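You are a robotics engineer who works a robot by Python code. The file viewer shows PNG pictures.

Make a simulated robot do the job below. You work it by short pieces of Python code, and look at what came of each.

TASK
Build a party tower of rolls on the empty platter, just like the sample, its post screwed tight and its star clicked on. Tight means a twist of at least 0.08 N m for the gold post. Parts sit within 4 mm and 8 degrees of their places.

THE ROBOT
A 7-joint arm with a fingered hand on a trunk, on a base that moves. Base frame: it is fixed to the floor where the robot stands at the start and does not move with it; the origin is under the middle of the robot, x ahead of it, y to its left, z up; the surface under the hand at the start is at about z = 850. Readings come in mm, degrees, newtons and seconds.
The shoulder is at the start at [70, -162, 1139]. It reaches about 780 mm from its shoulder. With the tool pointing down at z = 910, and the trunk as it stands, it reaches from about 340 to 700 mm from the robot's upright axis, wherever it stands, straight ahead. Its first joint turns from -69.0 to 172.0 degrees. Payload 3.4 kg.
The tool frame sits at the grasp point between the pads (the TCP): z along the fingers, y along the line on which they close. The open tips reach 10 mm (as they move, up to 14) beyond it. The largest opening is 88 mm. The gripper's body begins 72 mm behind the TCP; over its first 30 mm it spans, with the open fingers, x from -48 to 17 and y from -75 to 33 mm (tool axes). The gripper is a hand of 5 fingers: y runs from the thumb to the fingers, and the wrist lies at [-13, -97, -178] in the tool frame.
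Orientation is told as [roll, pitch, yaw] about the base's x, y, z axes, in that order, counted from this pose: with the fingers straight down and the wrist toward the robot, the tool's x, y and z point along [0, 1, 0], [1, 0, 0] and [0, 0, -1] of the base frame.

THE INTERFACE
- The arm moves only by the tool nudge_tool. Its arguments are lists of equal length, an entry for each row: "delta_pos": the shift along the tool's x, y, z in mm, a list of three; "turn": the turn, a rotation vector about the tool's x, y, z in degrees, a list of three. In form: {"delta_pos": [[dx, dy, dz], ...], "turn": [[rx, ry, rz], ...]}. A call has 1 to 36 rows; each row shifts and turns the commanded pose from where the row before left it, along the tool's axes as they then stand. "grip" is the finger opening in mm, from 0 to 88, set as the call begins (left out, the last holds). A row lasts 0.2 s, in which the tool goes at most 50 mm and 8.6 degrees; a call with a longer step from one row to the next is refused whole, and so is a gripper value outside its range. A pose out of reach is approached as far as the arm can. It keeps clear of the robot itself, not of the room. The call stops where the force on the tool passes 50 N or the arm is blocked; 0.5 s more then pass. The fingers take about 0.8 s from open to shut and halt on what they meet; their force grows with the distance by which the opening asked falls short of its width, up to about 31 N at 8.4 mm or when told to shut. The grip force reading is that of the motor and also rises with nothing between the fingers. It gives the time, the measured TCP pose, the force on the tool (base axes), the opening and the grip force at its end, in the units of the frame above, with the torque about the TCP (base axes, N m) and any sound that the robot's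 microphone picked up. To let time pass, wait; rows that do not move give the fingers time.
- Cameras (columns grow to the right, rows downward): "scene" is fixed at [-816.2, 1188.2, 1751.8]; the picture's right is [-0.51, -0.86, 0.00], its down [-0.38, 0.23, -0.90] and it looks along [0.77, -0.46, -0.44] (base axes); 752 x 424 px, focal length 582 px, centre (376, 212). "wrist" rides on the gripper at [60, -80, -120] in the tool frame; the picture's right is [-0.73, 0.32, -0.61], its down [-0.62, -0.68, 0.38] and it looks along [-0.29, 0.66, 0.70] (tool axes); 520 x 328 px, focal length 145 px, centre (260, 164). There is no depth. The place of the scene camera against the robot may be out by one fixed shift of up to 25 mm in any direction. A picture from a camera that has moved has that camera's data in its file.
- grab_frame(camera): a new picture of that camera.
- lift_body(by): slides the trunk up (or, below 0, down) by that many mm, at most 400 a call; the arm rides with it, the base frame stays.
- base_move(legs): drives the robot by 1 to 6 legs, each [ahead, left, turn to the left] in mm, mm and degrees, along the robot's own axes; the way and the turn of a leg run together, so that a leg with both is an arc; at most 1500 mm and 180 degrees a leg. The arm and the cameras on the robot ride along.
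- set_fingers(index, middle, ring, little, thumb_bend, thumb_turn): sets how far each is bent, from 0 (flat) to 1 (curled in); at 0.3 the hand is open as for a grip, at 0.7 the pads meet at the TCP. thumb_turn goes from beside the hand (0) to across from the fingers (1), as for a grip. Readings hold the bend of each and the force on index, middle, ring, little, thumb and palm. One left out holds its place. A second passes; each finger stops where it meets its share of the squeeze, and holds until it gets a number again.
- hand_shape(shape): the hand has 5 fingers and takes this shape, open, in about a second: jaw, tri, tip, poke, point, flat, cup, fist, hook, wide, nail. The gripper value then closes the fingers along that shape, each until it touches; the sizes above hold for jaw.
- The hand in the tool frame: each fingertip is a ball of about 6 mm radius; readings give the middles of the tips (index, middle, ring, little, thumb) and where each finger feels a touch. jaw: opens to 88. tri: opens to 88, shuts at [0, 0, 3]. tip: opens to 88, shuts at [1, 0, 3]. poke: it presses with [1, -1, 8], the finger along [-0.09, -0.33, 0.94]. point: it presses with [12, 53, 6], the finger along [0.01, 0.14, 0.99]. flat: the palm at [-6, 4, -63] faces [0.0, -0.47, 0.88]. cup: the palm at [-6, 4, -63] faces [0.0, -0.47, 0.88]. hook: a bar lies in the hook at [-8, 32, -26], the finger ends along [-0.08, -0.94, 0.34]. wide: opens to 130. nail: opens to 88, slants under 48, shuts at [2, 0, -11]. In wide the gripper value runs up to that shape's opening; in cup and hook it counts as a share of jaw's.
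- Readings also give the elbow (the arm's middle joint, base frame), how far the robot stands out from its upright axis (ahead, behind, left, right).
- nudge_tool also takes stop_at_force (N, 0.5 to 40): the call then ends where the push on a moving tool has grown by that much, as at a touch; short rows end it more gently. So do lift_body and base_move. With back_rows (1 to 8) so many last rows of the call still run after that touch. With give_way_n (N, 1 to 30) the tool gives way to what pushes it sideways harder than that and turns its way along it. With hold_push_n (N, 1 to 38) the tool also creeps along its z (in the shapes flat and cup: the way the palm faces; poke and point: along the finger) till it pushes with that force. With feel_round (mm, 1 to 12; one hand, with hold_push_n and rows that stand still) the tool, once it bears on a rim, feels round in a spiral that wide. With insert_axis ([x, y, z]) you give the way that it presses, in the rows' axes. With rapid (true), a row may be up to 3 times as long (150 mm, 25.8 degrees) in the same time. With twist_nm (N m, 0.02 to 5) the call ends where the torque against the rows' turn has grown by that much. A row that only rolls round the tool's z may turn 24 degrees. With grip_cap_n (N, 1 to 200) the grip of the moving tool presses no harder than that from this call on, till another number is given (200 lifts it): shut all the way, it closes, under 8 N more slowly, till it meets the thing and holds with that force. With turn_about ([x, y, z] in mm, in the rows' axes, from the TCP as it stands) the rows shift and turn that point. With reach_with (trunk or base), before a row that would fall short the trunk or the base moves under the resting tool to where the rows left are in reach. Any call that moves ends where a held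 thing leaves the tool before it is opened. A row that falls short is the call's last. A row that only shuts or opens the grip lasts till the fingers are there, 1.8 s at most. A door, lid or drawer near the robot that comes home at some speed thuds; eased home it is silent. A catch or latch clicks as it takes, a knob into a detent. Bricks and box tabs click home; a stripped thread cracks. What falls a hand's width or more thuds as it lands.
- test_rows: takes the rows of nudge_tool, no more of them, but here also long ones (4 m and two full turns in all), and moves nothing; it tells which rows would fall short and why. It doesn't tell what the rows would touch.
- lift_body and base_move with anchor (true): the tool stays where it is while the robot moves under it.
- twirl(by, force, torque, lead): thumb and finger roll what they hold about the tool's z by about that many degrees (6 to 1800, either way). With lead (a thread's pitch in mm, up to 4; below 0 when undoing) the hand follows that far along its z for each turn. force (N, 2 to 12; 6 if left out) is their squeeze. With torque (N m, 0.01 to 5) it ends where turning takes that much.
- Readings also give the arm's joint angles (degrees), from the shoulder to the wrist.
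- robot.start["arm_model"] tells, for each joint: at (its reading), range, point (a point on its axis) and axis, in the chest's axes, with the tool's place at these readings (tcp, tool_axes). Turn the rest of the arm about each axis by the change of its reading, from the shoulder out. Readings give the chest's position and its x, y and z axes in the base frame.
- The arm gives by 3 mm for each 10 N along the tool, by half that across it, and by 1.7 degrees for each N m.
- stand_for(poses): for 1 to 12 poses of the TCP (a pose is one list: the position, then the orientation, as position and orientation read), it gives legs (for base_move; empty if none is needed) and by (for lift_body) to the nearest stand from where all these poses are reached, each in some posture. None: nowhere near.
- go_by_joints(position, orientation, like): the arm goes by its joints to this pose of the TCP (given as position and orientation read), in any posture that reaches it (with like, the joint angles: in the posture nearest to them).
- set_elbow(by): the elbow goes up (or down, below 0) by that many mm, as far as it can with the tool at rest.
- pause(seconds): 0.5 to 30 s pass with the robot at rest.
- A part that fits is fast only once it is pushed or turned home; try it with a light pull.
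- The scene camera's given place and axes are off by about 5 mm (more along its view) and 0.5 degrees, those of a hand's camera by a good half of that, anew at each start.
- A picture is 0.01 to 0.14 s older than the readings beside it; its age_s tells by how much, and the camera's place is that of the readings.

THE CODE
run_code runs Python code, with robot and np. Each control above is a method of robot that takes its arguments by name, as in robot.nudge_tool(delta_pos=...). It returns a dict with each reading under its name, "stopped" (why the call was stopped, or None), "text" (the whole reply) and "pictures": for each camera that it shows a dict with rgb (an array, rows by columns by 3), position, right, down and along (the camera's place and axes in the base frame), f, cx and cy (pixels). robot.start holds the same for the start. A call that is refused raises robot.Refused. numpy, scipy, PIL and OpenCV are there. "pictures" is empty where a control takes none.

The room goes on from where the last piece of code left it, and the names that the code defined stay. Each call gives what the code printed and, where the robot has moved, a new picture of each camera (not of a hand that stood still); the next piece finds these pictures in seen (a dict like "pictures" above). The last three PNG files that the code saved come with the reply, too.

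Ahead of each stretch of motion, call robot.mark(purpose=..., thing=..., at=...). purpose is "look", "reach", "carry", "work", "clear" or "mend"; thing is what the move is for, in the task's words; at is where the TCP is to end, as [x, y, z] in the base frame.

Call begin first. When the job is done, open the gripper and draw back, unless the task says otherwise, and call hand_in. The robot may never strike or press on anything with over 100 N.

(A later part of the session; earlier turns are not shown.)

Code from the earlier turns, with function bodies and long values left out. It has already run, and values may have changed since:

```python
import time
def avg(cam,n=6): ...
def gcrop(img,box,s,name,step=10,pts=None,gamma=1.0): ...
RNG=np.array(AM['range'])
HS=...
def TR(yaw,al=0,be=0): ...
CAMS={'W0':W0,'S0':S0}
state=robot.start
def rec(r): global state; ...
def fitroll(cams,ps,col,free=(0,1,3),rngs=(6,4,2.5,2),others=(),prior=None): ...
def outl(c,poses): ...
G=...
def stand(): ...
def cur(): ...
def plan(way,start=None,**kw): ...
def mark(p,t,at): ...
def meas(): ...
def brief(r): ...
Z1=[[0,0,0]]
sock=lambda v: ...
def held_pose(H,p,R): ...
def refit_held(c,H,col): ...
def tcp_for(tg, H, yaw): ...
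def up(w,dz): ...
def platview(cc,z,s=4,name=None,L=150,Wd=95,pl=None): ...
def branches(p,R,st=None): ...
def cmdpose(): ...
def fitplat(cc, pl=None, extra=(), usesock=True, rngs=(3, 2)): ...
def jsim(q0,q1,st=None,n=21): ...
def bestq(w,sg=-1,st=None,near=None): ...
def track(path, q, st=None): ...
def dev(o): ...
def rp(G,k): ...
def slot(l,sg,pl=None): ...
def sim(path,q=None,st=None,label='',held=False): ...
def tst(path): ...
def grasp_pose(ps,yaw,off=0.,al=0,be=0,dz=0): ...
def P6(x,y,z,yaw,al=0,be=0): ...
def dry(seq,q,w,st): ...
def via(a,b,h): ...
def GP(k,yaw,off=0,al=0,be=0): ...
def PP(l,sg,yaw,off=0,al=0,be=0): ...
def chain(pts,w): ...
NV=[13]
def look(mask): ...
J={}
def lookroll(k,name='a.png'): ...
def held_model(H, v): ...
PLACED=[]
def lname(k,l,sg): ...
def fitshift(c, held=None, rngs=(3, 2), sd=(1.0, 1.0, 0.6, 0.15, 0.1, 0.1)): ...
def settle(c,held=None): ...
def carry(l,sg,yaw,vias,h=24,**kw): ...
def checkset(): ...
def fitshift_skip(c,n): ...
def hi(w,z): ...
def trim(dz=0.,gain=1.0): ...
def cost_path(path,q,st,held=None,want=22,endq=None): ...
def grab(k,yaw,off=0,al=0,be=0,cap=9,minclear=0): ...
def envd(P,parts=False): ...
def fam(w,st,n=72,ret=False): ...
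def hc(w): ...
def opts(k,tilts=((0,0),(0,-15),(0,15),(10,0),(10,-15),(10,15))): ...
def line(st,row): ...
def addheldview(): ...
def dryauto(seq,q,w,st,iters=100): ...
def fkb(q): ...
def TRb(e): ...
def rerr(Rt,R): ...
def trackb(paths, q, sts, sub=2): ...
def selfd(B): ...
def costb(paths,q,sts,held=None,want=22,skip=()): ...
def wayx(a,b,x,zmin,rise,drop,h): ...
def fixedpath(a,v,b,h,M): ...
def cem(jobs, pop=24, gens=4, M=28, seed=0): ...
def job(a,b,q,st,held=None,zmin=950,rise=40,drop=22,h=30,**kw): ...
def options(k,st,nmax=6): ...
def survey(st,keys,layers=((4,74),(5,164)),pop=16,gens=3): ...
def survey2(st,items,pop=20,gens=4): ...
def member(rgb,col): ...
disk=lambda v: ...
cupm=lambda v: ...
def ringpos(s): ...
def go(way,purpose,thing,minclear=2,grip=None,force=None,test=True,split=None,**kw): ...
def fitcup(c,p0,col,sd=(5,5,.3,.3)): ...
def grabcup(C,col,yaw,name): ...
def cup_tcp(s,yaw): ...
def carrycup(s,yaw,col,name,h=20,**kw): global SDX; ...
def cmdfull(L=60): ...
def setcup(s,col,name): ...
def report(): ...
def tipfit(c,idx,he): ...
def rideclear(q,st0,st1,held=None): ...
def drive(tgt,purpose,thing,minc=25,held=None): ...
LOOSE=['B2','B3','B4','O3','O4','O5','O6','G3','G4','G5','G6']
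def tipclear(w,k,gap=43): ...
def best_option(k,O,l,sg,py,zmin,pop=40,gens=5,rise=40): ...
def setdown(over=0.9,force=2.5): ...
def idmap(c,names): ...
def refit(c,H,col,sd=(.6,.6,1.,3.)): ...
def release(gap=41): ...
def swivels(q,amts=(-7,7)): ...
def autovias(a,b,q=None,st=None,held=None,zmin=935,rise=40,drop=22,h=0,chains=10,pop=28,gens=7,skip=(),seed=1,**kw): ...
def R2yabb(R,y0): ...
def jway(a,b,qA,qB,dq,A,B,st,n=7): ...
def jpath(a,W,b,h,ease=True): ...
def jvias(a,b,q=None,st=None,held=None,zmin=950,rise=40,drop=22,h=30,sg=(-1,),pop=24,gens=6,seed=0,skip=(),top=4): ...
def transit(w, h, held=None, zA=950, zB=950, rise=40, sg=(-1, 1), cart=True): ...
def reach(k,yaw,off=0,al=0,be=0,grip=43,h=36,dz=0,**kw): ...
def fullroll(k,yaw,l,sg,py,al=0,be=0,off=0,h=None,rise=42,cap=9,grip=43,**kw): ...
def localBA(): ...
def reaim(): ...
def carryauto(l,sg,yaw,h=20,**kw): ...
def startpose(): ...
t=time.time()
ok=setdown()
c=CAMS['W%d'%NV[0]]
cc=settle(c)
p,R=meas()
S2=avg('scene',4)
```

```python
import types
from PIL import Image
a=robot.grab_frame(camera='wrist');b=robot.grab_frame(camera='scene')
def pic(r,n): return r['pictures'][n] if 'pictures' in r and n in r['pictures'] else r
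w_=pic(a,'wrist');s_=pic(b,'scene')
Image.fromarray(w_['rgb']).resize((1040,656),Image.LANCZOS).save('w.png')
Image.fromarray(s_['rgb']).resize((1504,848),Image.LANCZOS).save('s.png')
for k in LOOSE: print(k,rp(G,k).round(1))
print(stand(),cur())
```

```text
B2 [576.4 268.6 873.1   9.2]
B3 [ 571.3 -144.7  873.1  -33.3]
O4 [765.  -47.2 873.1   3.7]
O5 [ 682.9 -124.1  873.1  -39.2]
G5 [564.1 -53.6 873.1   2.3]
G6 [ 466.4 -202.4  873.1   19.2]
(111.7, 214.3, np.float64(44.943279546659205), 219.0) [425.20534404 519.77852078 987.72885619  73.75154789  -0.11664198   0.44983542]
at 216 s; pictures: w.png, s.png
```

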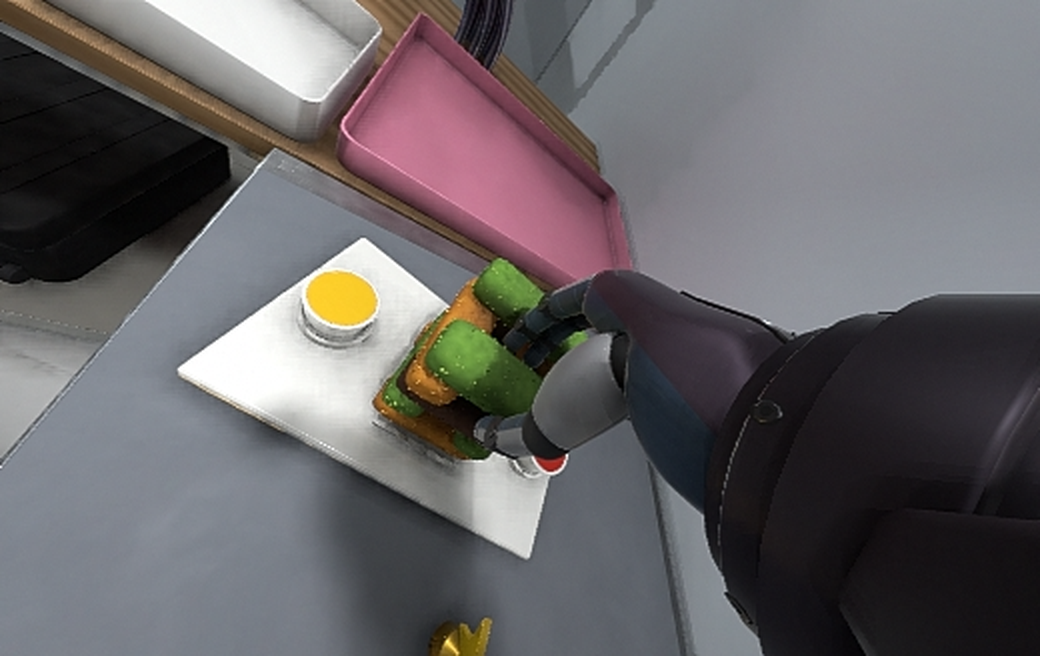

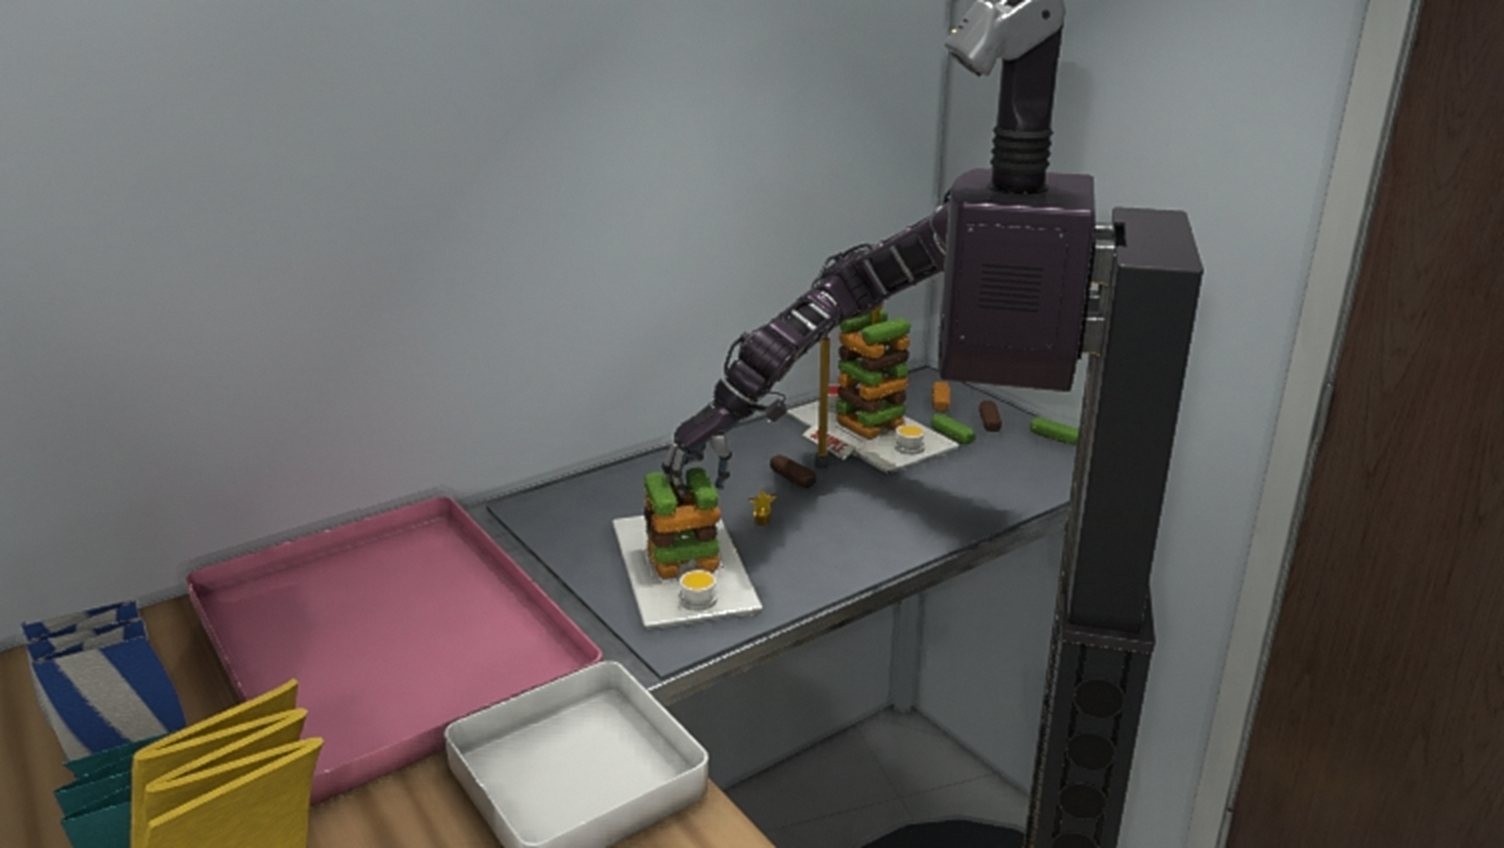

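```python
p,R=meas()
mark('clear','green roll',p+R@np.array([0,-2.2,-1]))
r=rec(robot.nudge_tool(delta_pos=[[0,-2.2,-1]],turn=Z1));brief(r);print(r['touch'],r['finger forces'],cur())
print(slot(5,-1),slot(5,1))
best_option('B2',[(99,0,-26,-18),(99,0,-20,-18),(99,0,-26,-10)],5,-1,164,1010)
best_option('B3',[(57,0,-24,0),(237,0,-12,0)],5,-1,164,1010)
```

```text
clock: 216.1 | stopped: None | position: [424.2, 517.8, 988.1] | orientation: [0.3, -0.2, 73.7] | contact_force: [0.0, -1.1, -0.7] | finger_gap: 39.1 | gripper_force: 0.0 | finger forces: [0.0, 0.0, 0.0, 0.0, 0.1, 0.1]
Traceback (most recent call last):
  File "code96", line 4, in <module>
    r=rec(robot.nudge_tool(delta_pos=[[0,-2.2,-1]],turn=Z1));brief(r);print(r['touch'],r['finger forces'],cur())
                                                                            ~^^^^^^^^^
KeyError: 'touch'
at 216 s; pictures: scene, wrist
```

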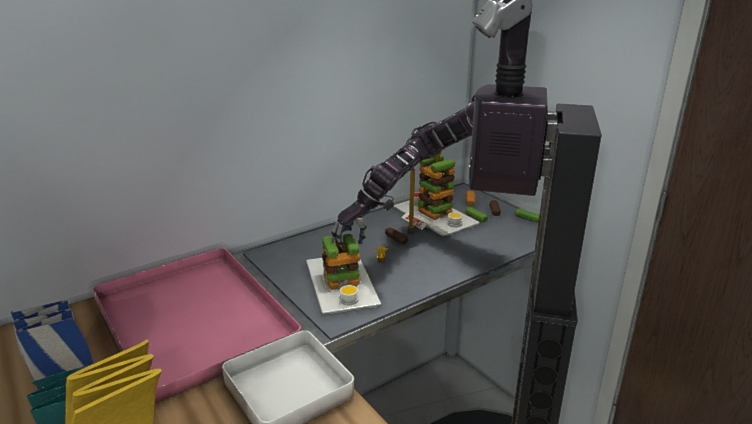

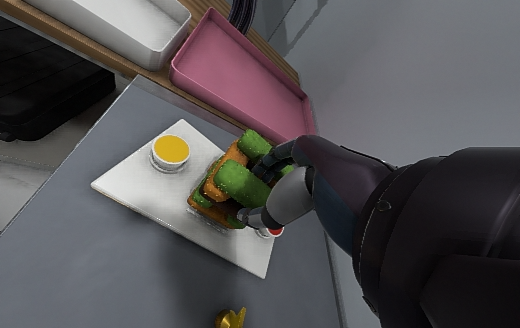

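```python
print(cur(),cmdfull()[0])
print(slot(5,-1),slot(5,1))
import time;t=time.time()
best_option('B2',[(99,0,-26,-18),(99,0,-20,-18),(99,0,-26,-10)],5,-1,164,1010)
best_option('B3',[(57,0,-24,0),(237,0,-12,0)],5,-1,164,1010)
print(time.time()-t)
```

```text
[424.2        517.8        988.1         73.7010472   -0.20000274   0.29999817] [423.1687555  517.06838071 988.98181062]
[ 459.52761401  538.09788757 1010.08364063   73.98128059] [ 403.58742749  554.15825905 1010.08364063   73.98128059]
B2 (99, 0, -26, -18) 19 {} cost 13 pen 0 [ 26.  71. -87. 106. -34. -21.  61.] | 15 pen 0 [  76.   41. -106.   98.  111.  -31.  -91.]
B2 (99, 0, -20, -18) 8 {} cost 13 pen 0 [ 25.  71. -82. 104. -17. -14.  48.] | 15 pen 0 [ 72.  39. -98.  95. 108. -42. -86.]
B2 (99, 0, -26, -10) 11 {} cost 13 pen 0 [ 26.  71. -86. 104. -33. -20.  60.] | 15 pen 0 [  75.   39. -104.   97.  111.  -33.  -91.]
B3 (57, 0, -24, 0) 23 {} cost 26 pen 2 [ 120.  142. -146.   70.  -40.   28.   52.] | 28 pen 0 [ 72.  38. -99.  93. -71.  38.  90.]
B3 (237, 0, -12, 0) 53 {} cost 32 pen 0 [  1.  78. -66.  56. -81.  65. -43.] | 31 pen 5 [ 50.  28. -59.  84. -92.  75.  99.]
4.434579849243164
at 216 s; pictures: scene, wrist
```

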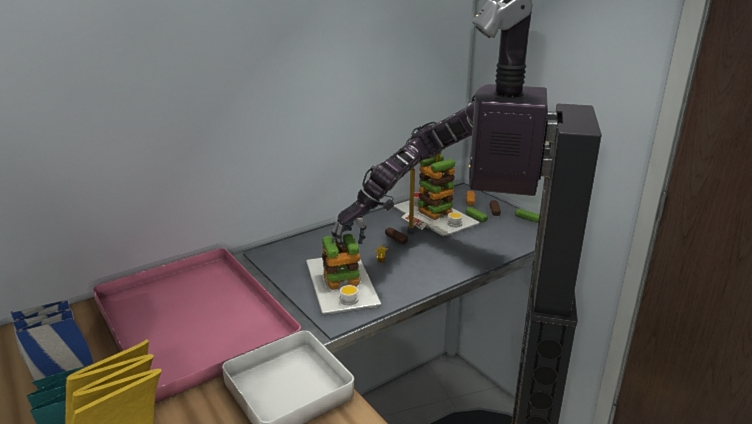

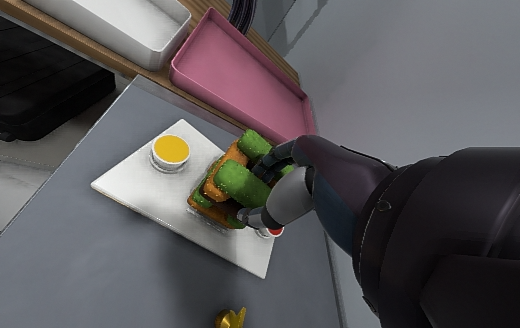

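```python
ok=reach('B2',99,-18,0,-26,grip=None,rise=42)
print(ok,cur(),state['joint angles'])
```

```text
transit cart score 12.1 pen 0.0 robust 0.0 [ 23.  71. -83. 106. -32. -21.  58.] [(12, 'c'), (12, 'c'), (12, 'c'), (13, 'j'), (13, 'j'), (19, 'j')]
 12 rows err 0 margin 11 (j6 row 1) step 12 end [ 28.  76. -86. 113. -24. -22.  52.] {'hand-post': (19, 10), 'hand-tower': (21, 0)}
clock: 219.0 | stopped: None | position: [554.9, 266.8, 913.8] | orientation: [-26.2, -0.1, 99.1] | contact_force: [-0.6, 0.5, -0.5] | finger_gap: 39.1 | gripper_force: 0.1 | finger forces: [0.1, 0.1, 0.0, 0.0, 0.0, 0.1]
B2 seen [575.  267.9 873.1   9.2] (0.15, [0.67]) shift [-1.4 -0.7  0.   0. ]
True [554.51601824 266.86789249 913.95512068  99.05868231  -0.10604272 -26.23104795] [27.5, 75.8, -85.3, 114.3, -22.9, -23.4, 50.5]
at 219 s; pictures: scene, wrist, a.png
```

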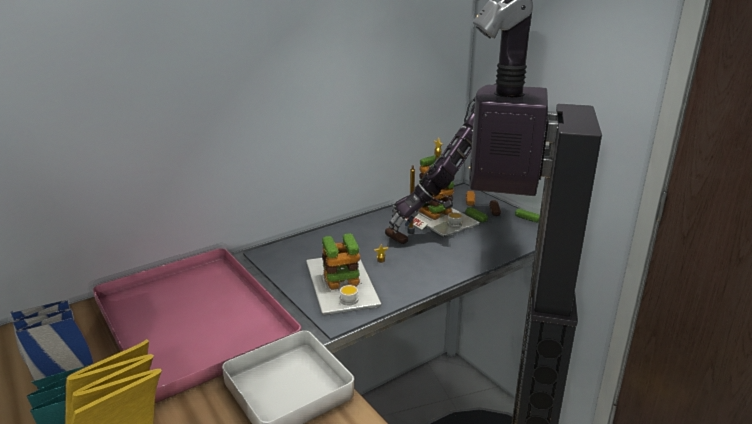

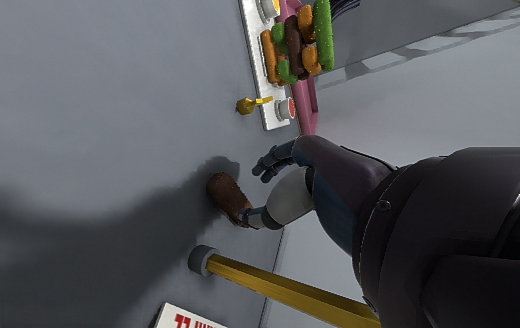

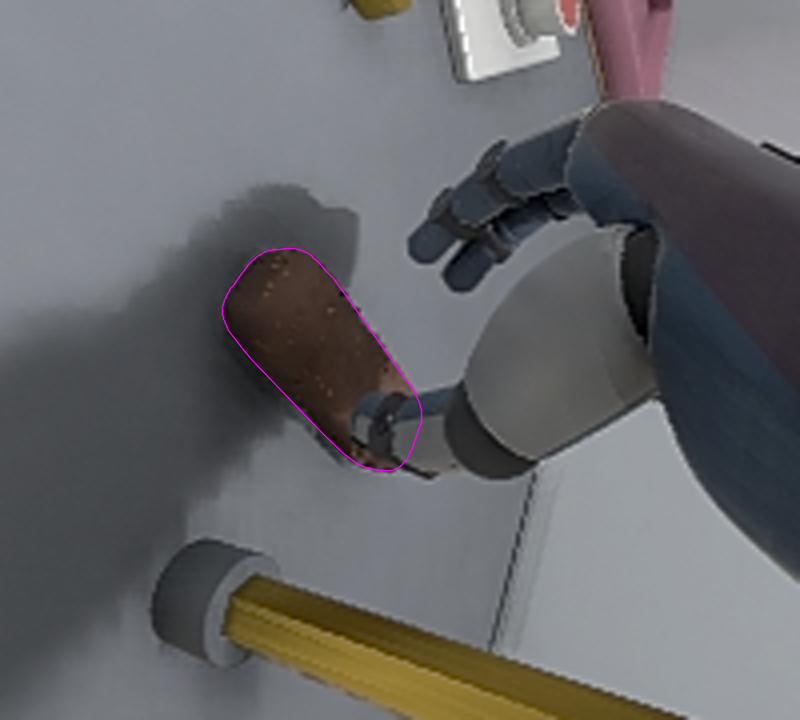

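```python
POSTV=['W%d'%NV[0]]
g=grab('B2',99,-18,0,-26,cap=9);print(g,cur())
POSTV.append('W%d'%NV[0])
LOOSE.remove('B2')
ok=carryauto(5,-1,164,h=18);print(ok,cur(),state['joint angles'])
```

```text
5 rows err 0 margin 31 (j4 row 0) step 2 end [ 22.  71. -82. 106. -31. -21.  57.] {'hand-post': (20, 1)}
clock: 220.9 | stopped: None | position: [555.1, 265.2, 875.8] | orientation: [-26.2, -0.1, 99.0] | contact_force: [0.7, 0.2, 0.0] | finger_gap: 39.1 | gripper_force: 0.0 | finger forces: [0.1, 0.0, 0.0, 0.1, 0.1, 0.0]
clock: 222.1 | stopped: None | position: [555.2, 265.0, 875.8] | orientation: [-26.2, -0.1, 99.0] | contact_force: [-0.3, 0.1, 0.4] | finger_gap: 26.5 | gripper_force: 8.8 | finger forces: [4.1, 2.6, 0.1, 0.1, 7.0, 0.1]
in hand [-15.8  -2.3  11.4] yaw off 1.7 [ 0.1 -1.7 -1.7 -0. ] (0.16, 0.52)
None [555.87711216 265.93537314 876.42016192  99.05621198  -0.02869508 -26.19195985]
transit joint score 14.6 pen 0.0 robust 0.0 [  75.   40. -106.   99.  109.  -30.  -88.] [(15, 'j'), (15, 'j'), (16, 'c'), (17, 'j'), (18, 'c'), (18, 'j')]
 15 rows err 0 margin 19 (j4 row 5) step 21 end [  78.   41. -106.  101.  109.  -31.  -86.] {'hand-post': (20, 0)}
clock: 226.0 | stopped: None | position: [451.5, 521.0, 1032.9] | orientation: [-26.1, -1.0, 162.1] | contact_force: [-0.1, -1.2, -0.8] | finger_gap: 25.0 | gripper_force: 8.8 | finger forces: [5.2, 3.1, 0.0, 0.1, 8.5, 0.0]
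in-hand change [ 0.7 -0.1  1.   2.7] (0.13, 0.27)
view offset [ 0.19  2.28 -0.43  0.14 -0.35 -0.09] (0.16, [16, 25, 20], [26, 73, 31, 82, 54, 142])
to go [  0.8  -3.2 -18.5   0.4   0.2  -0.4]
OL0a -1.7 0.1 |1.7| 1.9; OL0b 0.6 0.2 |0.6| 1.2; GL1a -0.4 0.6 |0.8| 0.5; GL1b 1.9 -0.2 |1.9| -1.0; BL2a 1.4 2.1 |2.5| 0.2; BL2b 1.1 1.5 |1.9| 0.3; OL3a -1.6 -1.1 |1.9| 2.0; OL3b -1.5 -0.7 |1.7| 0.1; GL4a -0.6 -0.7 |0.9| 0.1; GL4b 0.6 -0.5 |0.8| -0.1; 
view offset [-0.06  1.68 -0.6  -0.05 -0.05 -0.14] (0.13, [16, 25, 20], [26, 74, 31, 82, 53, 142])
to go [  1.   -2.6 -18.3   0.7   0.3  -0.1]
True [ 450.53373489  523.28301186 1031.79129344  161.65839009   -0.98494978  -26.08697681] [78.2, 41.4, -105.9, 101.5, 109.2, -30.7, -85.1]
at 226 s; pictures: scene, wrist, c.png, a.png
```

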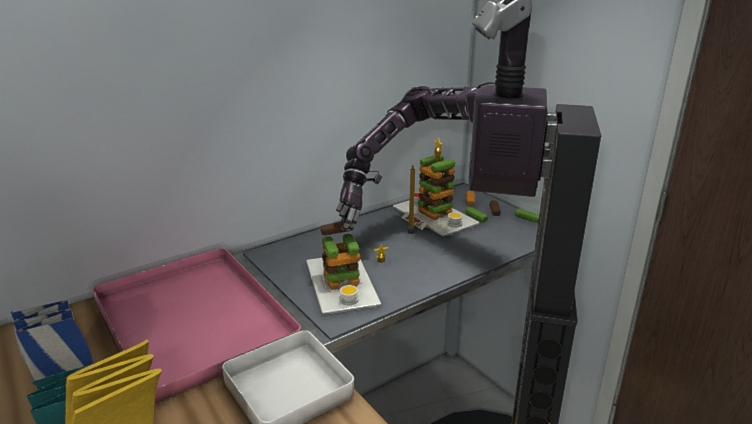

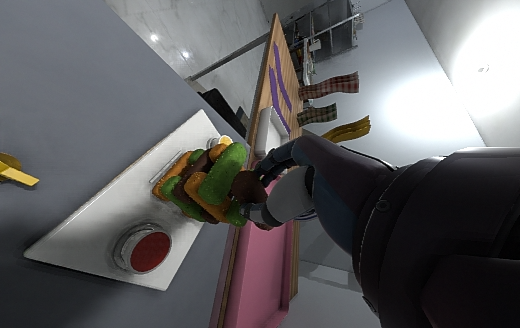

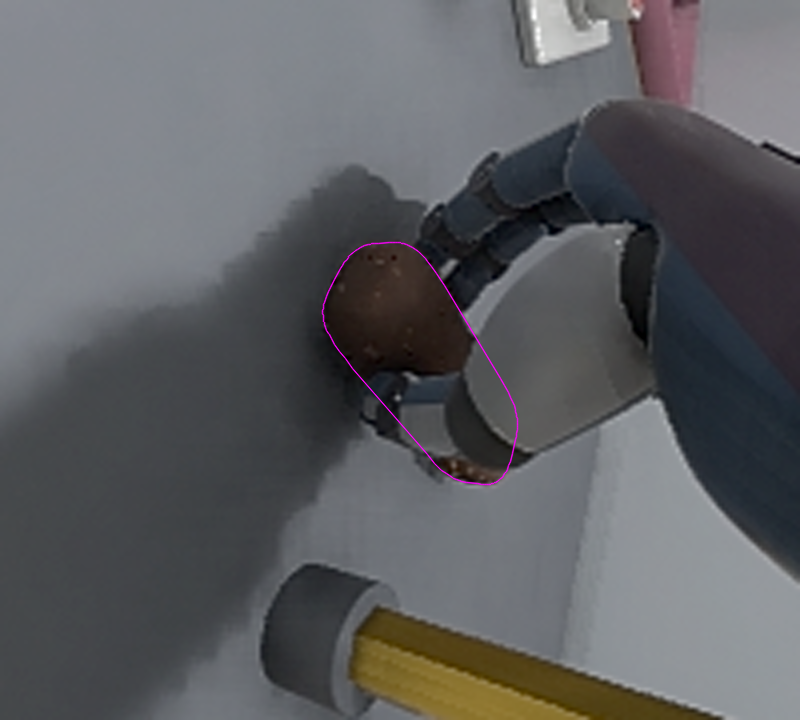

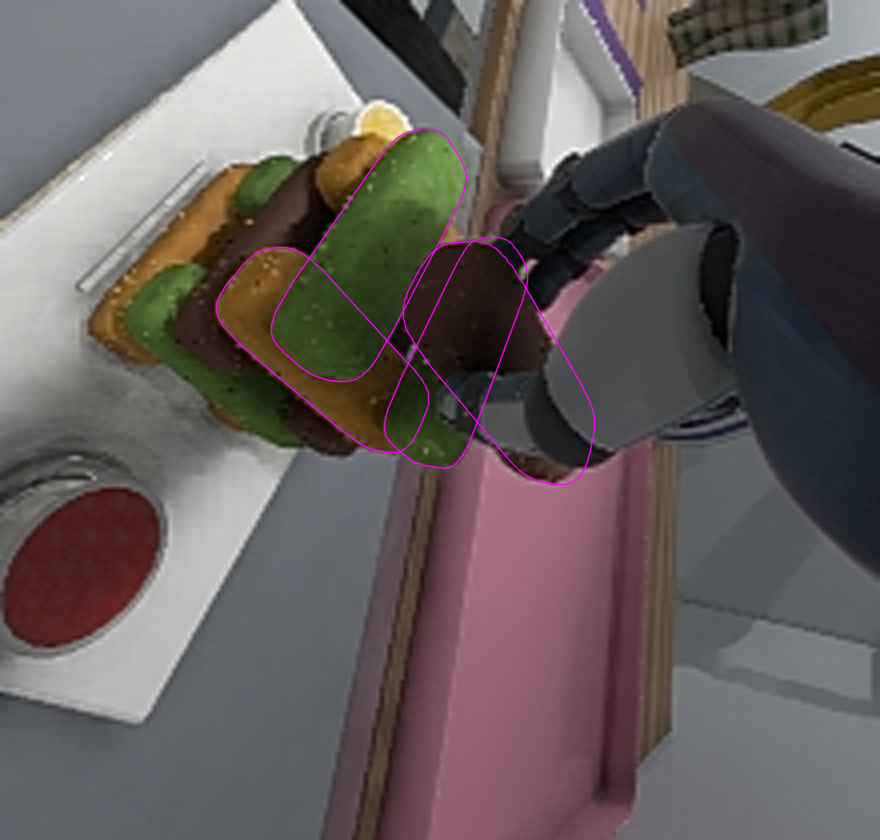

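```python
ok=setdown();print(ok,J['e'])
```

```text
5 rows err 0 margin 40 (j3 row 0) step 0 end [  75.   41. -106.   99.  109.  -30.  -88.] {'hand-tower': (24, 4)}
clock: 227.9 | stopped: stopped in row 5: the force on the tool changed by as much as was asked; the commanded pose now lies on the row's line, as far along as the tool got | position: [452.9, 519.8, 1014.8] | orientation: [-26.4, -0.7, 162.7] | contact_force: [-0.7, 0.3, -0.4] | finger_gap: 25.0 | gripper_force: 9.3 | finger forces: [5.0, 3.7, 0.0, 0.0, 8.5, 0.0]
view offset [-0.63  0.43 -0.62 -0.   -0.22 -0.21] (0.15, [17, 25, 19], [23, 71, 33, 80, 26, 133])
at set-down: error xyz, yaw, pitch [ 0.6 -0.5  0.7  0.3  0.6] (0.15, 0.4) dz tcp 138.6
True [ 0.55702209 -0.48641165  0.72904797  0.31686435  0.5973172 ]
at 228 s; pictures: scene, wrist, b.png
```

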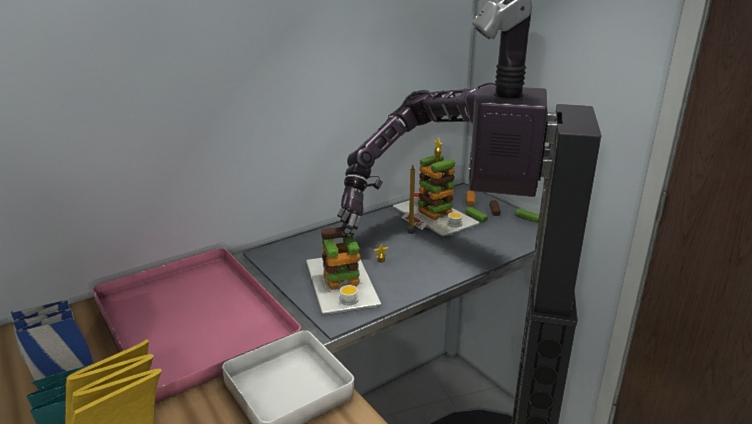

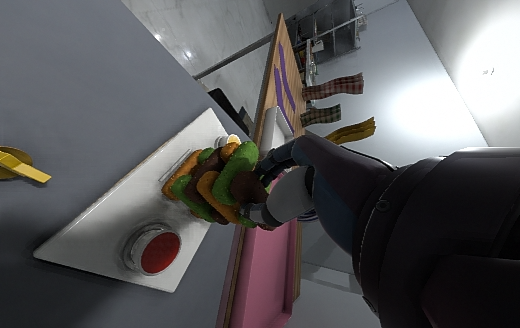

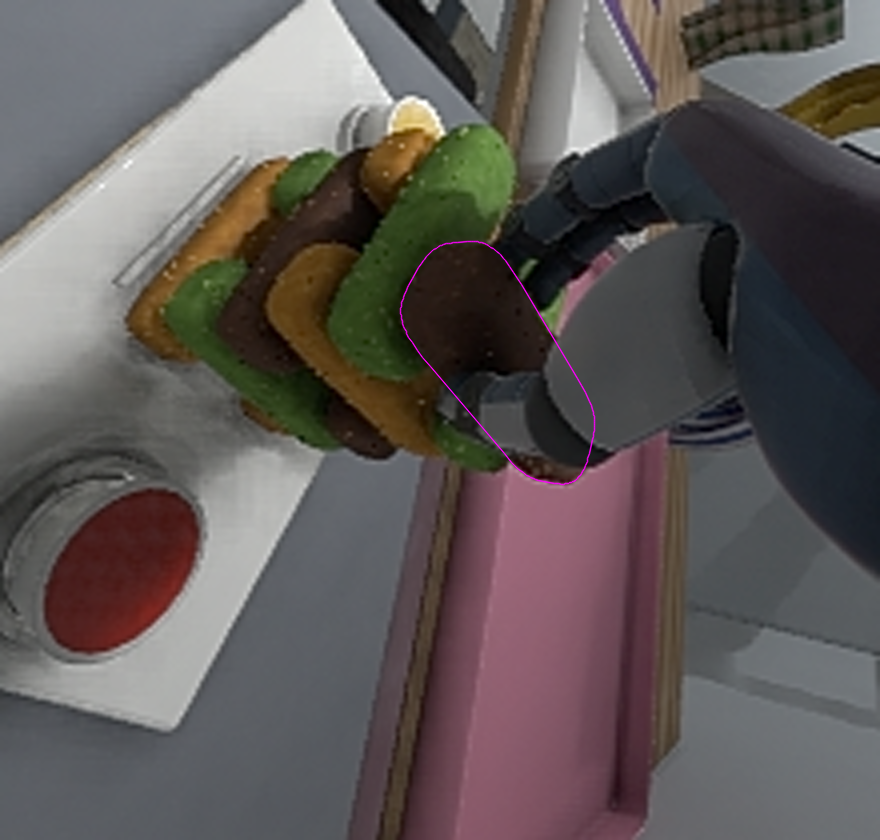

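```python
release(40)
print(cur(),state['joint angles'],state.get('touch'))
def tabl(st,items):
    for k,O in items.items():
        print(k,[(o,int(fam(GP(k,o[0],o[3],o[1],o[2]),st))) for o in O])
    print('slots',[(l,sg,be,int(fam(PP(l,sg,py,0,0,be),st))) for l,py in((5,164),(6,74),(7,164)) for sg in(1,) for be in(0,-12,-24)])
items={'B3':[(57,0,0,0),(57,0,-12,0),(57,0,-24,0),(57,8,-12,0)],'O4':[(94,8,-12,0),(94,0,-24,0),(94,0,-12,0),(94,0,0,0)],'O5':[(51,8,0,0),(51,0,0,0),(51,0,-12,0),(51,0,-24,0)],'G5':[(92,0,0,0),(92,0,-12,0),(92,-8,0,0)],'G6':[(-71,0,0,0),(109,0,0,0),(109,0,-20,0)]}
for k,O in items.items(): print(k,[(o,int(hc(GP(k,o[0],o[3],o[1],o[2]))),tipclear(GP(k,o[0],o[3],o[1],o[2]),k)) for o in O])
for st in[stand(),(200,280,15,150),(200,280,15,219),(200,280,15,185)]:
    print(st);tabl(st,items)
```

```text
clock: 229.3 | stopped: None | position: [453.0, 519.3, 1014.3] | orientation: [-26.4, -0.7, 162.7] | contact_force: [-0.3, 0.3, -0.6] | finger_gap: 39.5 | gripper_force: 0.1 | finger forces: [0.0, 0.0, 0.0, 0.1, 0.1, 0.0]
view offset [-0.7   0.47 -0.62  0.02 -0.25 -0.23] (0.14, [19, 25, 20], [25, 75, 33, 69, 14, 133])
released: error [0.2 0.2] yaw 0.1 (0.13, 0.43)
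[ 451.82438586  519.80076503 1013.90068694  162.52833689   -0.3995615   -26.25388277] [75.4, 41.3, -105.4, 99.8, 108.6, -30.2, -87.8] None
B3 [((57, 0, 0, 0), -22, {}), ((57, 0, -12, 0), 1, {}), ((57, 0, -24, 0), 23, {}), ((57, 8, -12, 0), 23, {})]
O4 [((94, 8, -12, 0), 34, {'sample platter': 4}), ((94, 0, -24, 0), 46, {'sample platter': 5}), ((94, 0, -12, 0), 35, {'sample platter': 5}), ((94, 0, 0, 0), 17, {'sample platter': 5})]
O5 [((51, 8, 0, 0), 12, {}), ((51, 0, 0, 0), -6, {}), ((51, 0, -12, 0), 20, {}), ((51, 0, -24, 0), 46, {})]
G5 [((92, 0, 0, 0), 37, {'sample platter': -4}), ((92, 0, -12, 0), 41, {'B3': 23, 'sample platter': -5}), ((92, -8, 0, 0), 31, {'B3': 23, 'sample platter': 0})]
G6 [((-71, 0, 0, 0), 12, {}), ((109, 0, 0, 0), -77, {}), ((109, 0, -20, 0), -93, {})]
(113.4, 214.2, np.float64(44.943279546659205), 218.0)
B3 [((57, 0, 0, 0), 1), ((57, 0, -12, 0), 5), ((57, 0, -24, 0), 11), ((57, 8, -12, 0), 6)]
O4 [((94, 8, -12, 0), -99), ((94, 0, -24, 0), -99), ((94, 0, -12, 0), -99), ((94, 0, 0, 0), -99)]
O5 [((51, 8, 0, 0), -99), ((51, 0, 0, 0), -99), ((51, 0, -12, 0), 18), ((51, 0, -24, 0), 7)]
G5 [((92, 0, 0, 0), 4), ((92, 0, -12, 0), 5), ((92, -8, 0, 0), 8)]
G6 [((-71, 0, 0, 0), -99), ((109, 0, 0, 0), -99), ((109, 0, -20, 0), -99)]
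slots [(5, 1, 0, 32), (5, 1, -12, 39), (5, 1, -24, 45), (6, 1, 0, 29), (6, 1, -12, 21), (6, 1, -24, 13), (7, 1, 0, 30), (7, 1, -12, 37), (7, 1, -24, 39)]
(200, 280, 15, 150)
B3 [((57, 0, 0, 0), 0), ((57, 0, -12, 0), 8), ((57, 0, -24, 0), 15), ((57, 8, -12, 0), 9)]
O4 [((94, 8, -12, 0), 22), ((94, 0, -24, 0), 21), ((94, 0, -12, 0), -99), ((94, 0, 0, 0), -99)]
O5 [((51, 8, 0, 0), 13), ((51, 0, 0, 0), 6), ((51, 0, -12, 0), 16), ((51, 0, -24, 0), 27)]
G5 [((92, 0, 0, 0), 26), ((92, 0, -12, 0), 2), ((92, -8, 0, 0), 18)]
G6 [((-71, 0, 0, 0), 18), ((109, 0, 0, 0), -28), ((109, 0, -20, 0), -99)]
slots [(5, 1, 0, 14), (5, 1, -12, 20), (5, 1, -24, 25), (6, 1, 0, 16), (6, 1, -12, 8), (6, 1, -24, 0), (7, 1, 0, 14), (7, 1, -12, 20), (7, 1, -24, 25)]
(200, 280, 15, 219)
B3 [((57, 0, 0, 0), 1), ((57, 0, -12, 0), 8), ((57, 0, -24, 0), 14), ((57, 8, -12, 0), 17)]
O4 [((94, 8, -12, 0), -99), ((94, 0, -24, 0), -99), ((94, 0, -12, 0), -99), ((94, 0, 0, 0), -99)]
O5 [((51, 8, 0, 0), 15), ((51, 0, 0, 0), 8), ((51, 0, -12, 0), 19), ((51, 0, -24, 0), 30)]
G5 [((92, 0, 0, 0), 27), ((92, 0, -12, 0), 30), ((92, -8, 0, 0), 16)]
G6 [((-71, 0, 0, 0), 8), ((109, 0, 0, 0), -26), ((109, 0, -20, 0), -33)]
slots [(5, 1, 0, 14), (5, 1, -12, 20), (5, 1, -24, 26), (6, 1, 0, 17), (6, 1, -12, 9), (6, 1, -24, -99), (7, 1, 0, 14), (7, 1, -12, 20), (7, 1, -24, 26)]
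(200, 280, 15, 185)
B3 [((57, 0, 0, 0), 0), ((57, 0, -12, 0), 5), ((57, 0, -24, 0), 3), ((57, 8, -12, 0), 5)]
O4 [((94, 8, -12, 0), 18), ((94, 0, -24, 0), 17), ((94, 0, -12, 0), -99), ((94, 0, 0, 0), -99)]
O5 [((51, 8, 0, 0), 14), ((51, 0, 0, 0), 7), ((51, 0, -12, 0), 18), ((51, 0, -24, 0), 29)]
G5 [((92, 0, 0, 0), 26), ((92, 0, -12, 0), 28), ((92, -8, 0, 0), 18)]
G6 [((-71, 0, 0, 0), 9), ((109, 0, 0, 0), -27), ((109, 0, -20, 0), -34)]
slots [(5, 1, 0, 14), (5, 1, -12, 20), (5, 1, -24, 25), (6, 1, 0, 17), (6, 1, -12, 8), (6, 1, -24, 0), (7, 1, 0, 14), (7, 1, -12, 20), (7, 1, -24, 26)]
at 229 s; pictures: scene, wrist
```

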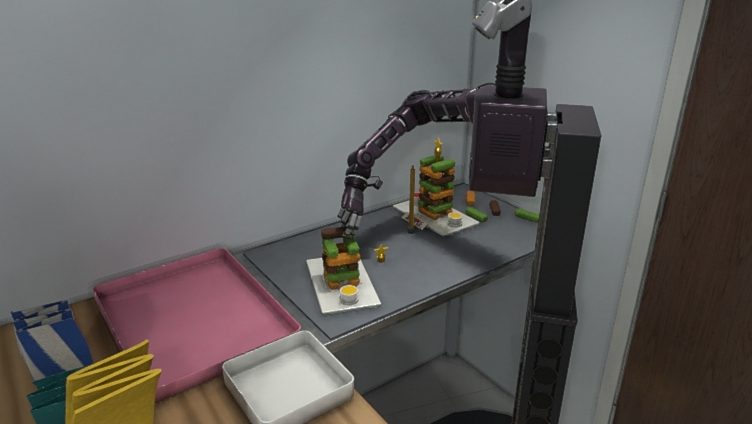

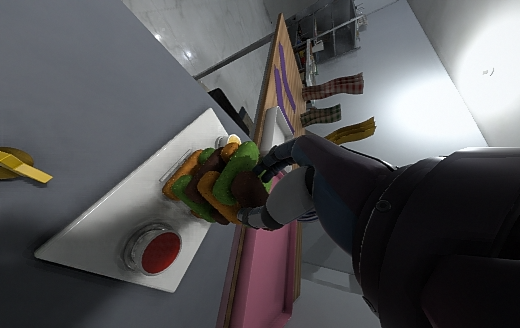

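```python
print(RNG.T)
O=[(57,0,-24,0),(57,8,-12,0),(57,8,-24,0),(57,10,-18,0),(57,0,-30,0),(57,14,-10,0)]
best_option('B3',O,5,1,164,1010,pop=60,gens=7)
for o in O:
    print(o,fam(GP('B3',o[0],o[3],o[1],o[2]),stand(),ret=True))
```

```text
[[ -66.  -23. -147.    2. -164.  -81. -172.]
 [ 170.  147.  147.  144.  164.   81.  172.]]
B3 (57, 0, -24, 0) 23 {} cost 29 pen 2 [  23.   76. -146.   70.  110.   70.  -16.] | 30 pen 0 [ 41.  27. -56.  99.  75. -66. -76.]
B3 (57, 8, -12, 0) 23 {} cost 28 pen 0 [  24.   83. -135.   69.   88.   51.    1.] | 30 pen 0 [ 57.  24. -74.  94.  79. -67. -61.]
B3 (57, 8, -24, 0) 47 {} cost 29 pen 2 [ 117.  141. -146.   78.  114.  -20. -100.] | 30 pen 1 [  88.   25. -122.  103.   83.  -22.  -47.]
B3 (57, 10, -18, 0) 41 {} cost 27 pen 0 [  31.   84. -140.   75.   99.   48.  -13.] | 30 pen 0 [ 55.  27. -74.  99.  71. -63. -58.]
B3 (57, 0, -30, 0) 34 {} cost 30 pen 3 [ 119.  145. -147.   73.  148.  -23. -140.] | 30 pen 1 [ 65.  35. -93. 102.  86. -34. -71.]
B3 (57, 14, -10, 0) 35 {} cost 27 pen 0 [  12.   86. -115.   71.   78.   38.    6.] | 31 pen 1 [ 62.  22. -80.  94.  76. -68. -54.]
(57, 0, -24, 0) (np.float64(11.062455542606187), array([-31.29457691,  80.41053387, -74.15049657,  70.41603372, -85.8847962 , -56.91403038, 160.93754446]))
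(57, 8, -12, 0) (np.float64(6.5453792126609756), array([ 123.95722862,  140.14725201, -140.45462079,   68.76968878,  107.90003287,  -40.17181768,  -93.42610134]))
(57, 8, -24, 0) (np.float64(17.77700014136127), array([-14.56242821,  84.69995584, -90.43170114,  77.71922715, -76.8918032 , -48.96866677, 154.22299986]))
(57, 10, -18, 0) (np.float64(6.367620994803303), array([-37.89703365,  85.42191469, -62.81904085,  75.33275684, -88.75239233, -41.00739017, 165.63237901]))
(57, 0, -30, 0) (np.float64(20.601652288257696), array([-27.41625204,  79.79976865, -79.19558079,  73.29548801, -77.79870888, -60.39834771, 150.61891193]))
(57, 14, -10, 0) (np.float64(7.0140079433044775), array([ 125.05557977,  139.1012778 , -139.98599206,   71.07281933,   94.55027004,  -42.794153  ,  -80.14278762]))
at 229 s; pictures: none, as the robot has not moved
```

```python
for o in [(57,0,0,0),(57,8,-15,0),(57,10,-18,0)]: print(o,GP('B3',o[0],o[3],o[1],o[2]).round(1),int(hc(GP('B3',o[0],o[3],o[1],o[2]))))
for o in [(57,8,-15,0),(57,10,-18,0)]:
    w=GP('B3',o[0],o[3],o[1],o[2])
    try:
        way,bl=transit(w,36,rise=40)
        print(np.array(way).round(0),bl)
        path=plan(way,blend=bl);sim(path)
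    except Exception as e: print(o,repr(e))
```

```text
(57, 0, 0, 0) [ 572.  -143.7  876.9   56.7    0.     0. ] -22
(57, 8, -15, 0) [ 571.5 -142.7  876.6   56.7    8.   -15. ] 29
(57, 10, -18, 0) [ 571.4 -142.5  876.5   56.7   10.   -18. ] 41
transit cart score 29.8 pen 0.0 robust 1.6 [  18.   74. -135.   62.   98.   54.   -2.] [(30, 'c'), (30, 'j'), (31, 'j'), (33, 'c'), (34, 'c'), (38, 'j')]
[[ 452.  520. 1055.  163.   -0.  -26.]
 [ 475.  184.  969.  137.   10.  -20.]
 [ 571. -143.  959.   57.    8.  -15.]
 [ 571. -143.  877.   57.    8.  -15.]] [26, 150, 26]
 22 rows err 0 margin 11 (j3 row 21) step 17 end [  25.   83. -136.   71.   93.   51.   -6.] {'hand-right': (29, 19), 'hand-sample': (39, 14), 'hand-tower': (20, 0)}
transit cart score 30.0 pen 0.1 robust 1.9 [  23.   75. -140.   66.  104.   52.   -9.] [(30, 'c'), (30, 'c'), (31, 'j'), (31, 'c'), (34, 'j'), (38, 'j')]
[[ 452.  520. 1054.  163.   -0.  -26.]
 [ 462.  189. 1011.  110.  -10.  -18.]
 [ 571. -143.  950.   57.   10.  -18.]
 [ 571. -143.  876.   57.   10.  -18.]] [26, 150, 26]
 20 rows err 0 margin 7 (j3 row 19) step 23 end [  30.   84. -140.   75.   99.   48.  -13.] {'hand-tower': (20, 0)}
at 229 s; pictures: scene, wrist
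```

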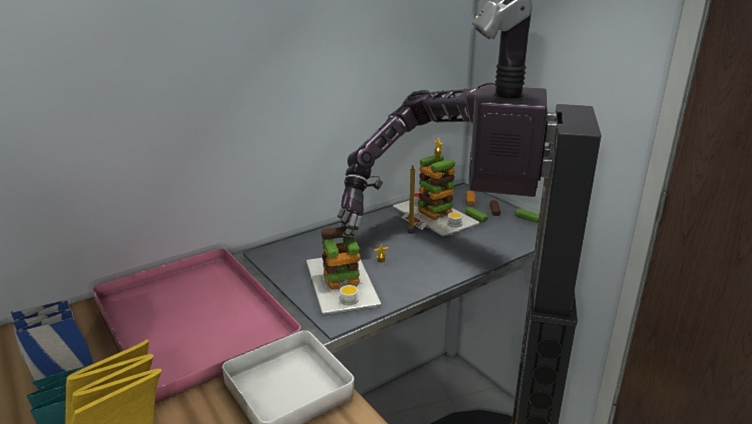

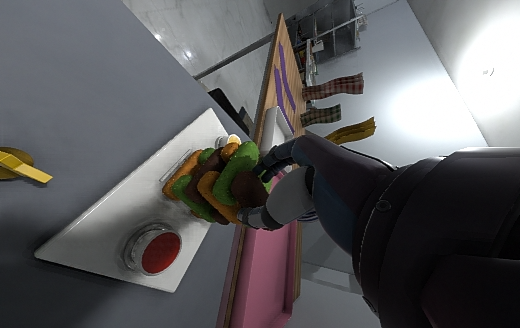

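```python
ok=reach('B3',57,0,8,-15,grip=None,rise=40)
print(ok,cur(),state['joint angles'])
```

```text
transit cart score 28.7 pen 0.0 robust 1.6 [  19.   84. -128.   71.   92.   50.   -6.] [(29, 'c'), (29, 'c'), (29, 'c'), (30, 'j'), (30, 'j'), (37, 'j')]
 21 rows err 0 margin 7 (j4 row 8) step 17 end [  24.   92. -128.   79.   86.   46.   -7.] {'hand-right': (29, 19), 'hand-tower': (18, 0)}
clock: 234.1 | stopped: None | position: [569.5, -144.8, 912.7] | orientation: [-15.1, 7.8, 55.1] | contact_force: [0.2, 0.6, 0.4] | finger_gap: 38.7 | gripper_force: 0.1 | finger forces: [0.0, 0.1, 0.0, 0.0, 0.1, 0.0]
  joints differ [106.7, 133.9, -142.8, 79.5, 125.2, -26.6, -96.5]
B3 seen [ 570.2 -145.1  873.1  -33.7] (0.12, [0.78]) shift [-1.1 -0.4  0.  -0.4]
True [ 569.7960151  -145.11915455  913.0599657    57.1414729     8.06303565  -14.93408762] [106.7, 133.9, -142.8, 79.5, 125.2, -26.6, -96.5]
at 234 s; pictures: scene, wrist, a.png
```

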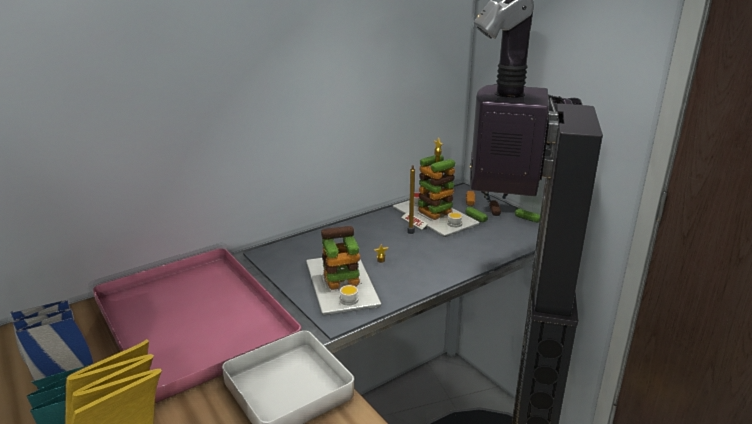

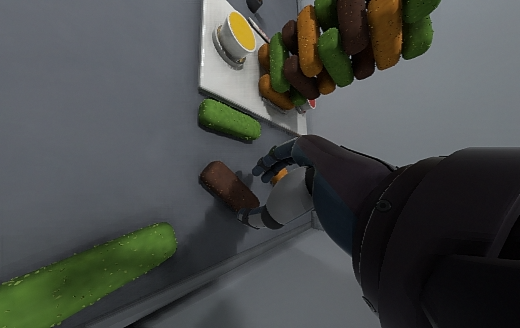

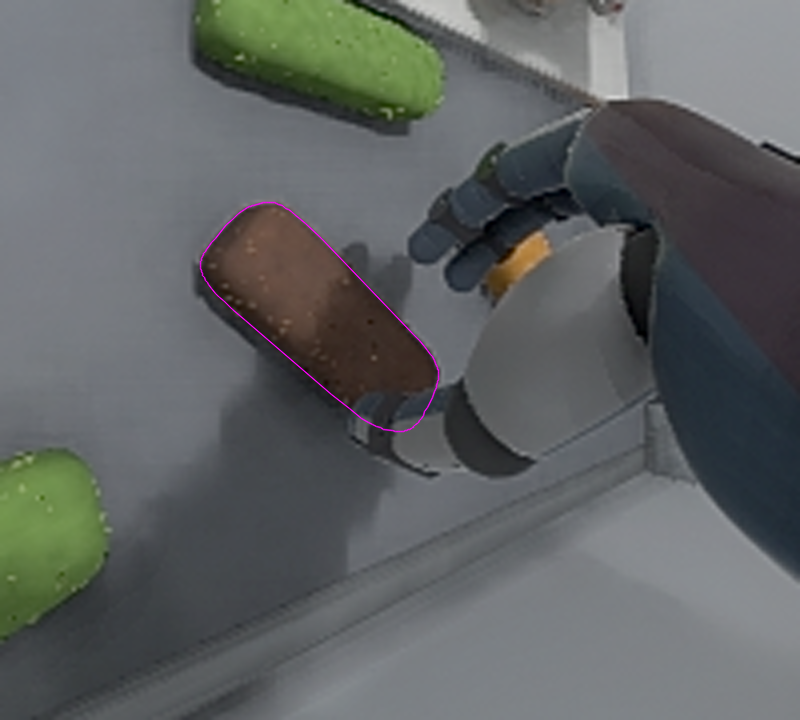

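```python
VB3='W%d'%NV[0]
w=grasp_pose(J['ps'],57,0,8,-15);path=plan([w],vmax=18);sim(path);print(tst(path))
g=grab('B3',57,0,8,-15,cap=9);print(g,cur(),state['joint angles'])
LOOSE.remove('B3')
```

```text
5 rows err 0 margin 0 (j3 row 3) step 3 end [ 119.  137. -147.   72.  118.  -30.  -97.] {'hand-right': (26, 0), 'arm-right': (34, 0)}
every row is in reach
 5 rows err 0 margin 0 (j3 row 4) step 3 end [ 119.  137. -147.   72.  118.  -29.  -97.] {'hand-right': (27, 0), 'arm-right': (34, 0)}
clock: 236.1 | stopped: None | position: [570.3, -140.8, 876.1] | orientation: [-14.8, 7.6, 53.9] | contact_force: [0.0, -0.6, 0.6] | finger_gap: 38.7 | gripper_force: 0.0 | finger forces: [0.0, 0.0, 0.0, 0.0, 0.0, 0.0]
clock: 237.3 | stopped: None | position: [570.5, -140.8, 876.2] | orientation: [-14.9, 7.6, 53.9] | contact_force: [0.8, 0.1, -0.7] | finger_gap: 26.1 | gripper_force: 9.1 | finger forces: [2.0, 1.4, 0.1, 0.0, 3.6, 0.1]
in hand [-1.2 -5.7  3.7] yaw off 0.1 [ 0.5 -2.2  0.3  0. ] (0.17, 0.54)
None [ 570.28447186 -140.46324364  875.78419518   55.97820691    7.8358261   -14.75102201] [117.5, 136.7, -146.4, 73.1, 118.2, -29.1, -96.1]
at 237 s; pictures: scene, wrist, c.png
```

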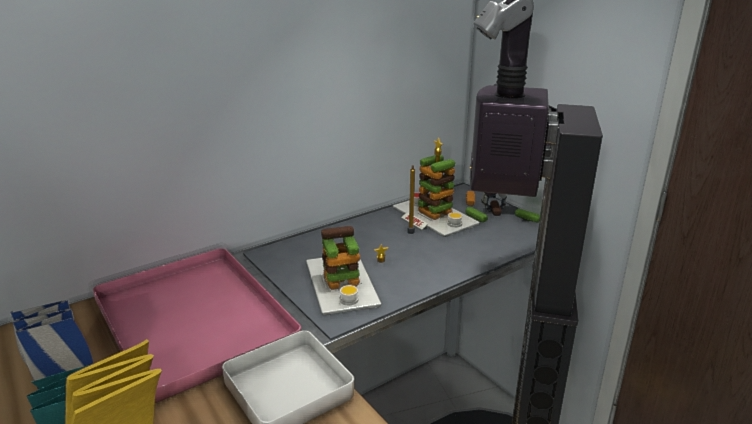

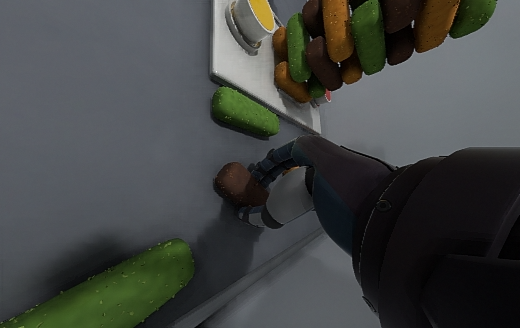

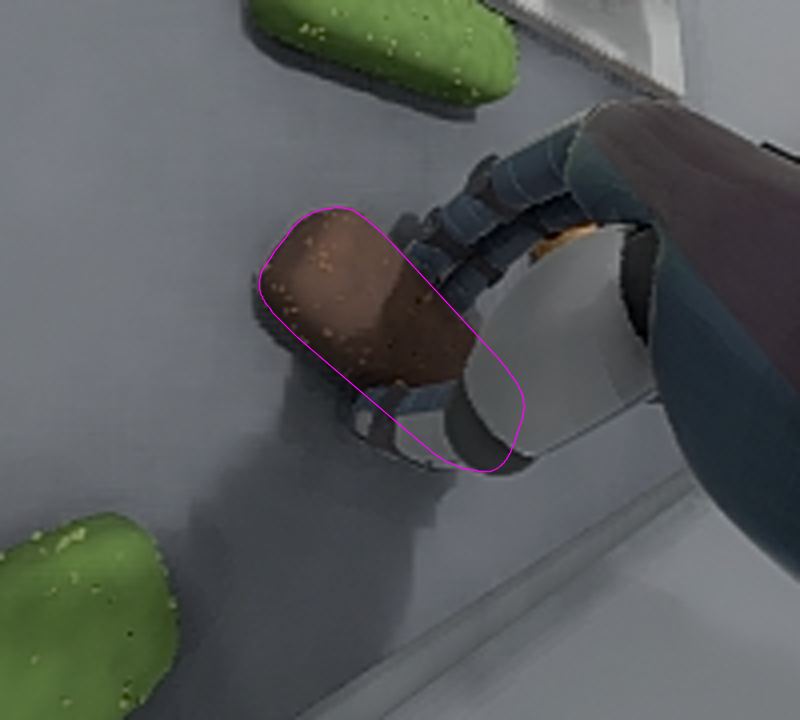

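```python
ok=carryauto(5,1,164,h=30);print(ok,cur(),state['joint angles'],state['fingertips'])
```

```text
transit cart score 28.2 pen 0.1 robust 0.1 [  82.   24. -110.   96.   96.  -38.  -59.] [(28, 'c'), (28, 'c'), (28, 'c'), (38, 'j'), (40, 'j'), (59, 'j')]
 26 rows err 0 margin 2 (j3 row 0) step 9 end [  85.   26. -109.   99.   98.  -40.  -57.] {'hand-right': (31, 0), 'hand-tower': (33, 25), 'arm-right': (37, 1)}
clock: 243.5 | stopped: None | position: [398.6, 555.1, 1040.9] | orientation: [-14.8, 7.9, 161.9] | contact_force: [0.4, 0.0, -0.2] | finger_gap: 23.4 | gripper_force: 8.9 | finger forces: [5.9, 3.7, 0.1, 0.1, 9.4, 0.1]
in-hand change [-0.4 -0.2 -0.6  0.5] (0.15, 0.46)
view offset [ 0.77 -0.85 -0.05 -0.07  0.22  0.07] (0.13, [18, 24, 14], [29, 39, 35, 54, 145, 173])
to go [ -1.8  -0.4 -28.8  -0.4  -0.2   0.1]
OL0a -1.7 0.1 |1.7| 1.9; OL0b 0.6 0.2 |0.6| 1.2; GL1a -0.4 0.6 |0.8| 0.5; GL1b 1.9 -0.2 |1.9| -1.0; BL2a 1.4 2.1 |2.5| 0.2; BL2b 1.1 1.5 |1.9| 0.2; OL3a -1.6 -1.1 |2.0| 2.0; OL3b -1.5 -0.7 |1.7| 0.2; GL4a -0.6 -0.7 |0.9| 0.1; GL4b 0.4 -0.1 |0.4| -0.1; BL5b -0.0 0.6 |0.6| 0.1; 
view offset [ 0.51 -0.36 -0.17 -0.04 -0.   -0.  ] (0.13, [18, 24, 14], [29, 39, 36, 54, 144, 173])
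to go [ -1.5  -0.9 -28.6  -0.4  -0.3  -0.1]
True [ 398.48770297  554.64586329 1041.13411245  163.94259663    8.11489146  -14.64759406] [84.7, 25.9, -108.0, 99.4, 96.6, -41.1, -55.8] [[8.1, 14.3, 2.7], [-8.8, 15.3, 4.1], [-22.3, -3.8, -54.8], [-30.5, -4.7, -59.8], [0.1, -23.8, 3.3]]
at 244 s; pictures: scene, wrist, a.png
```

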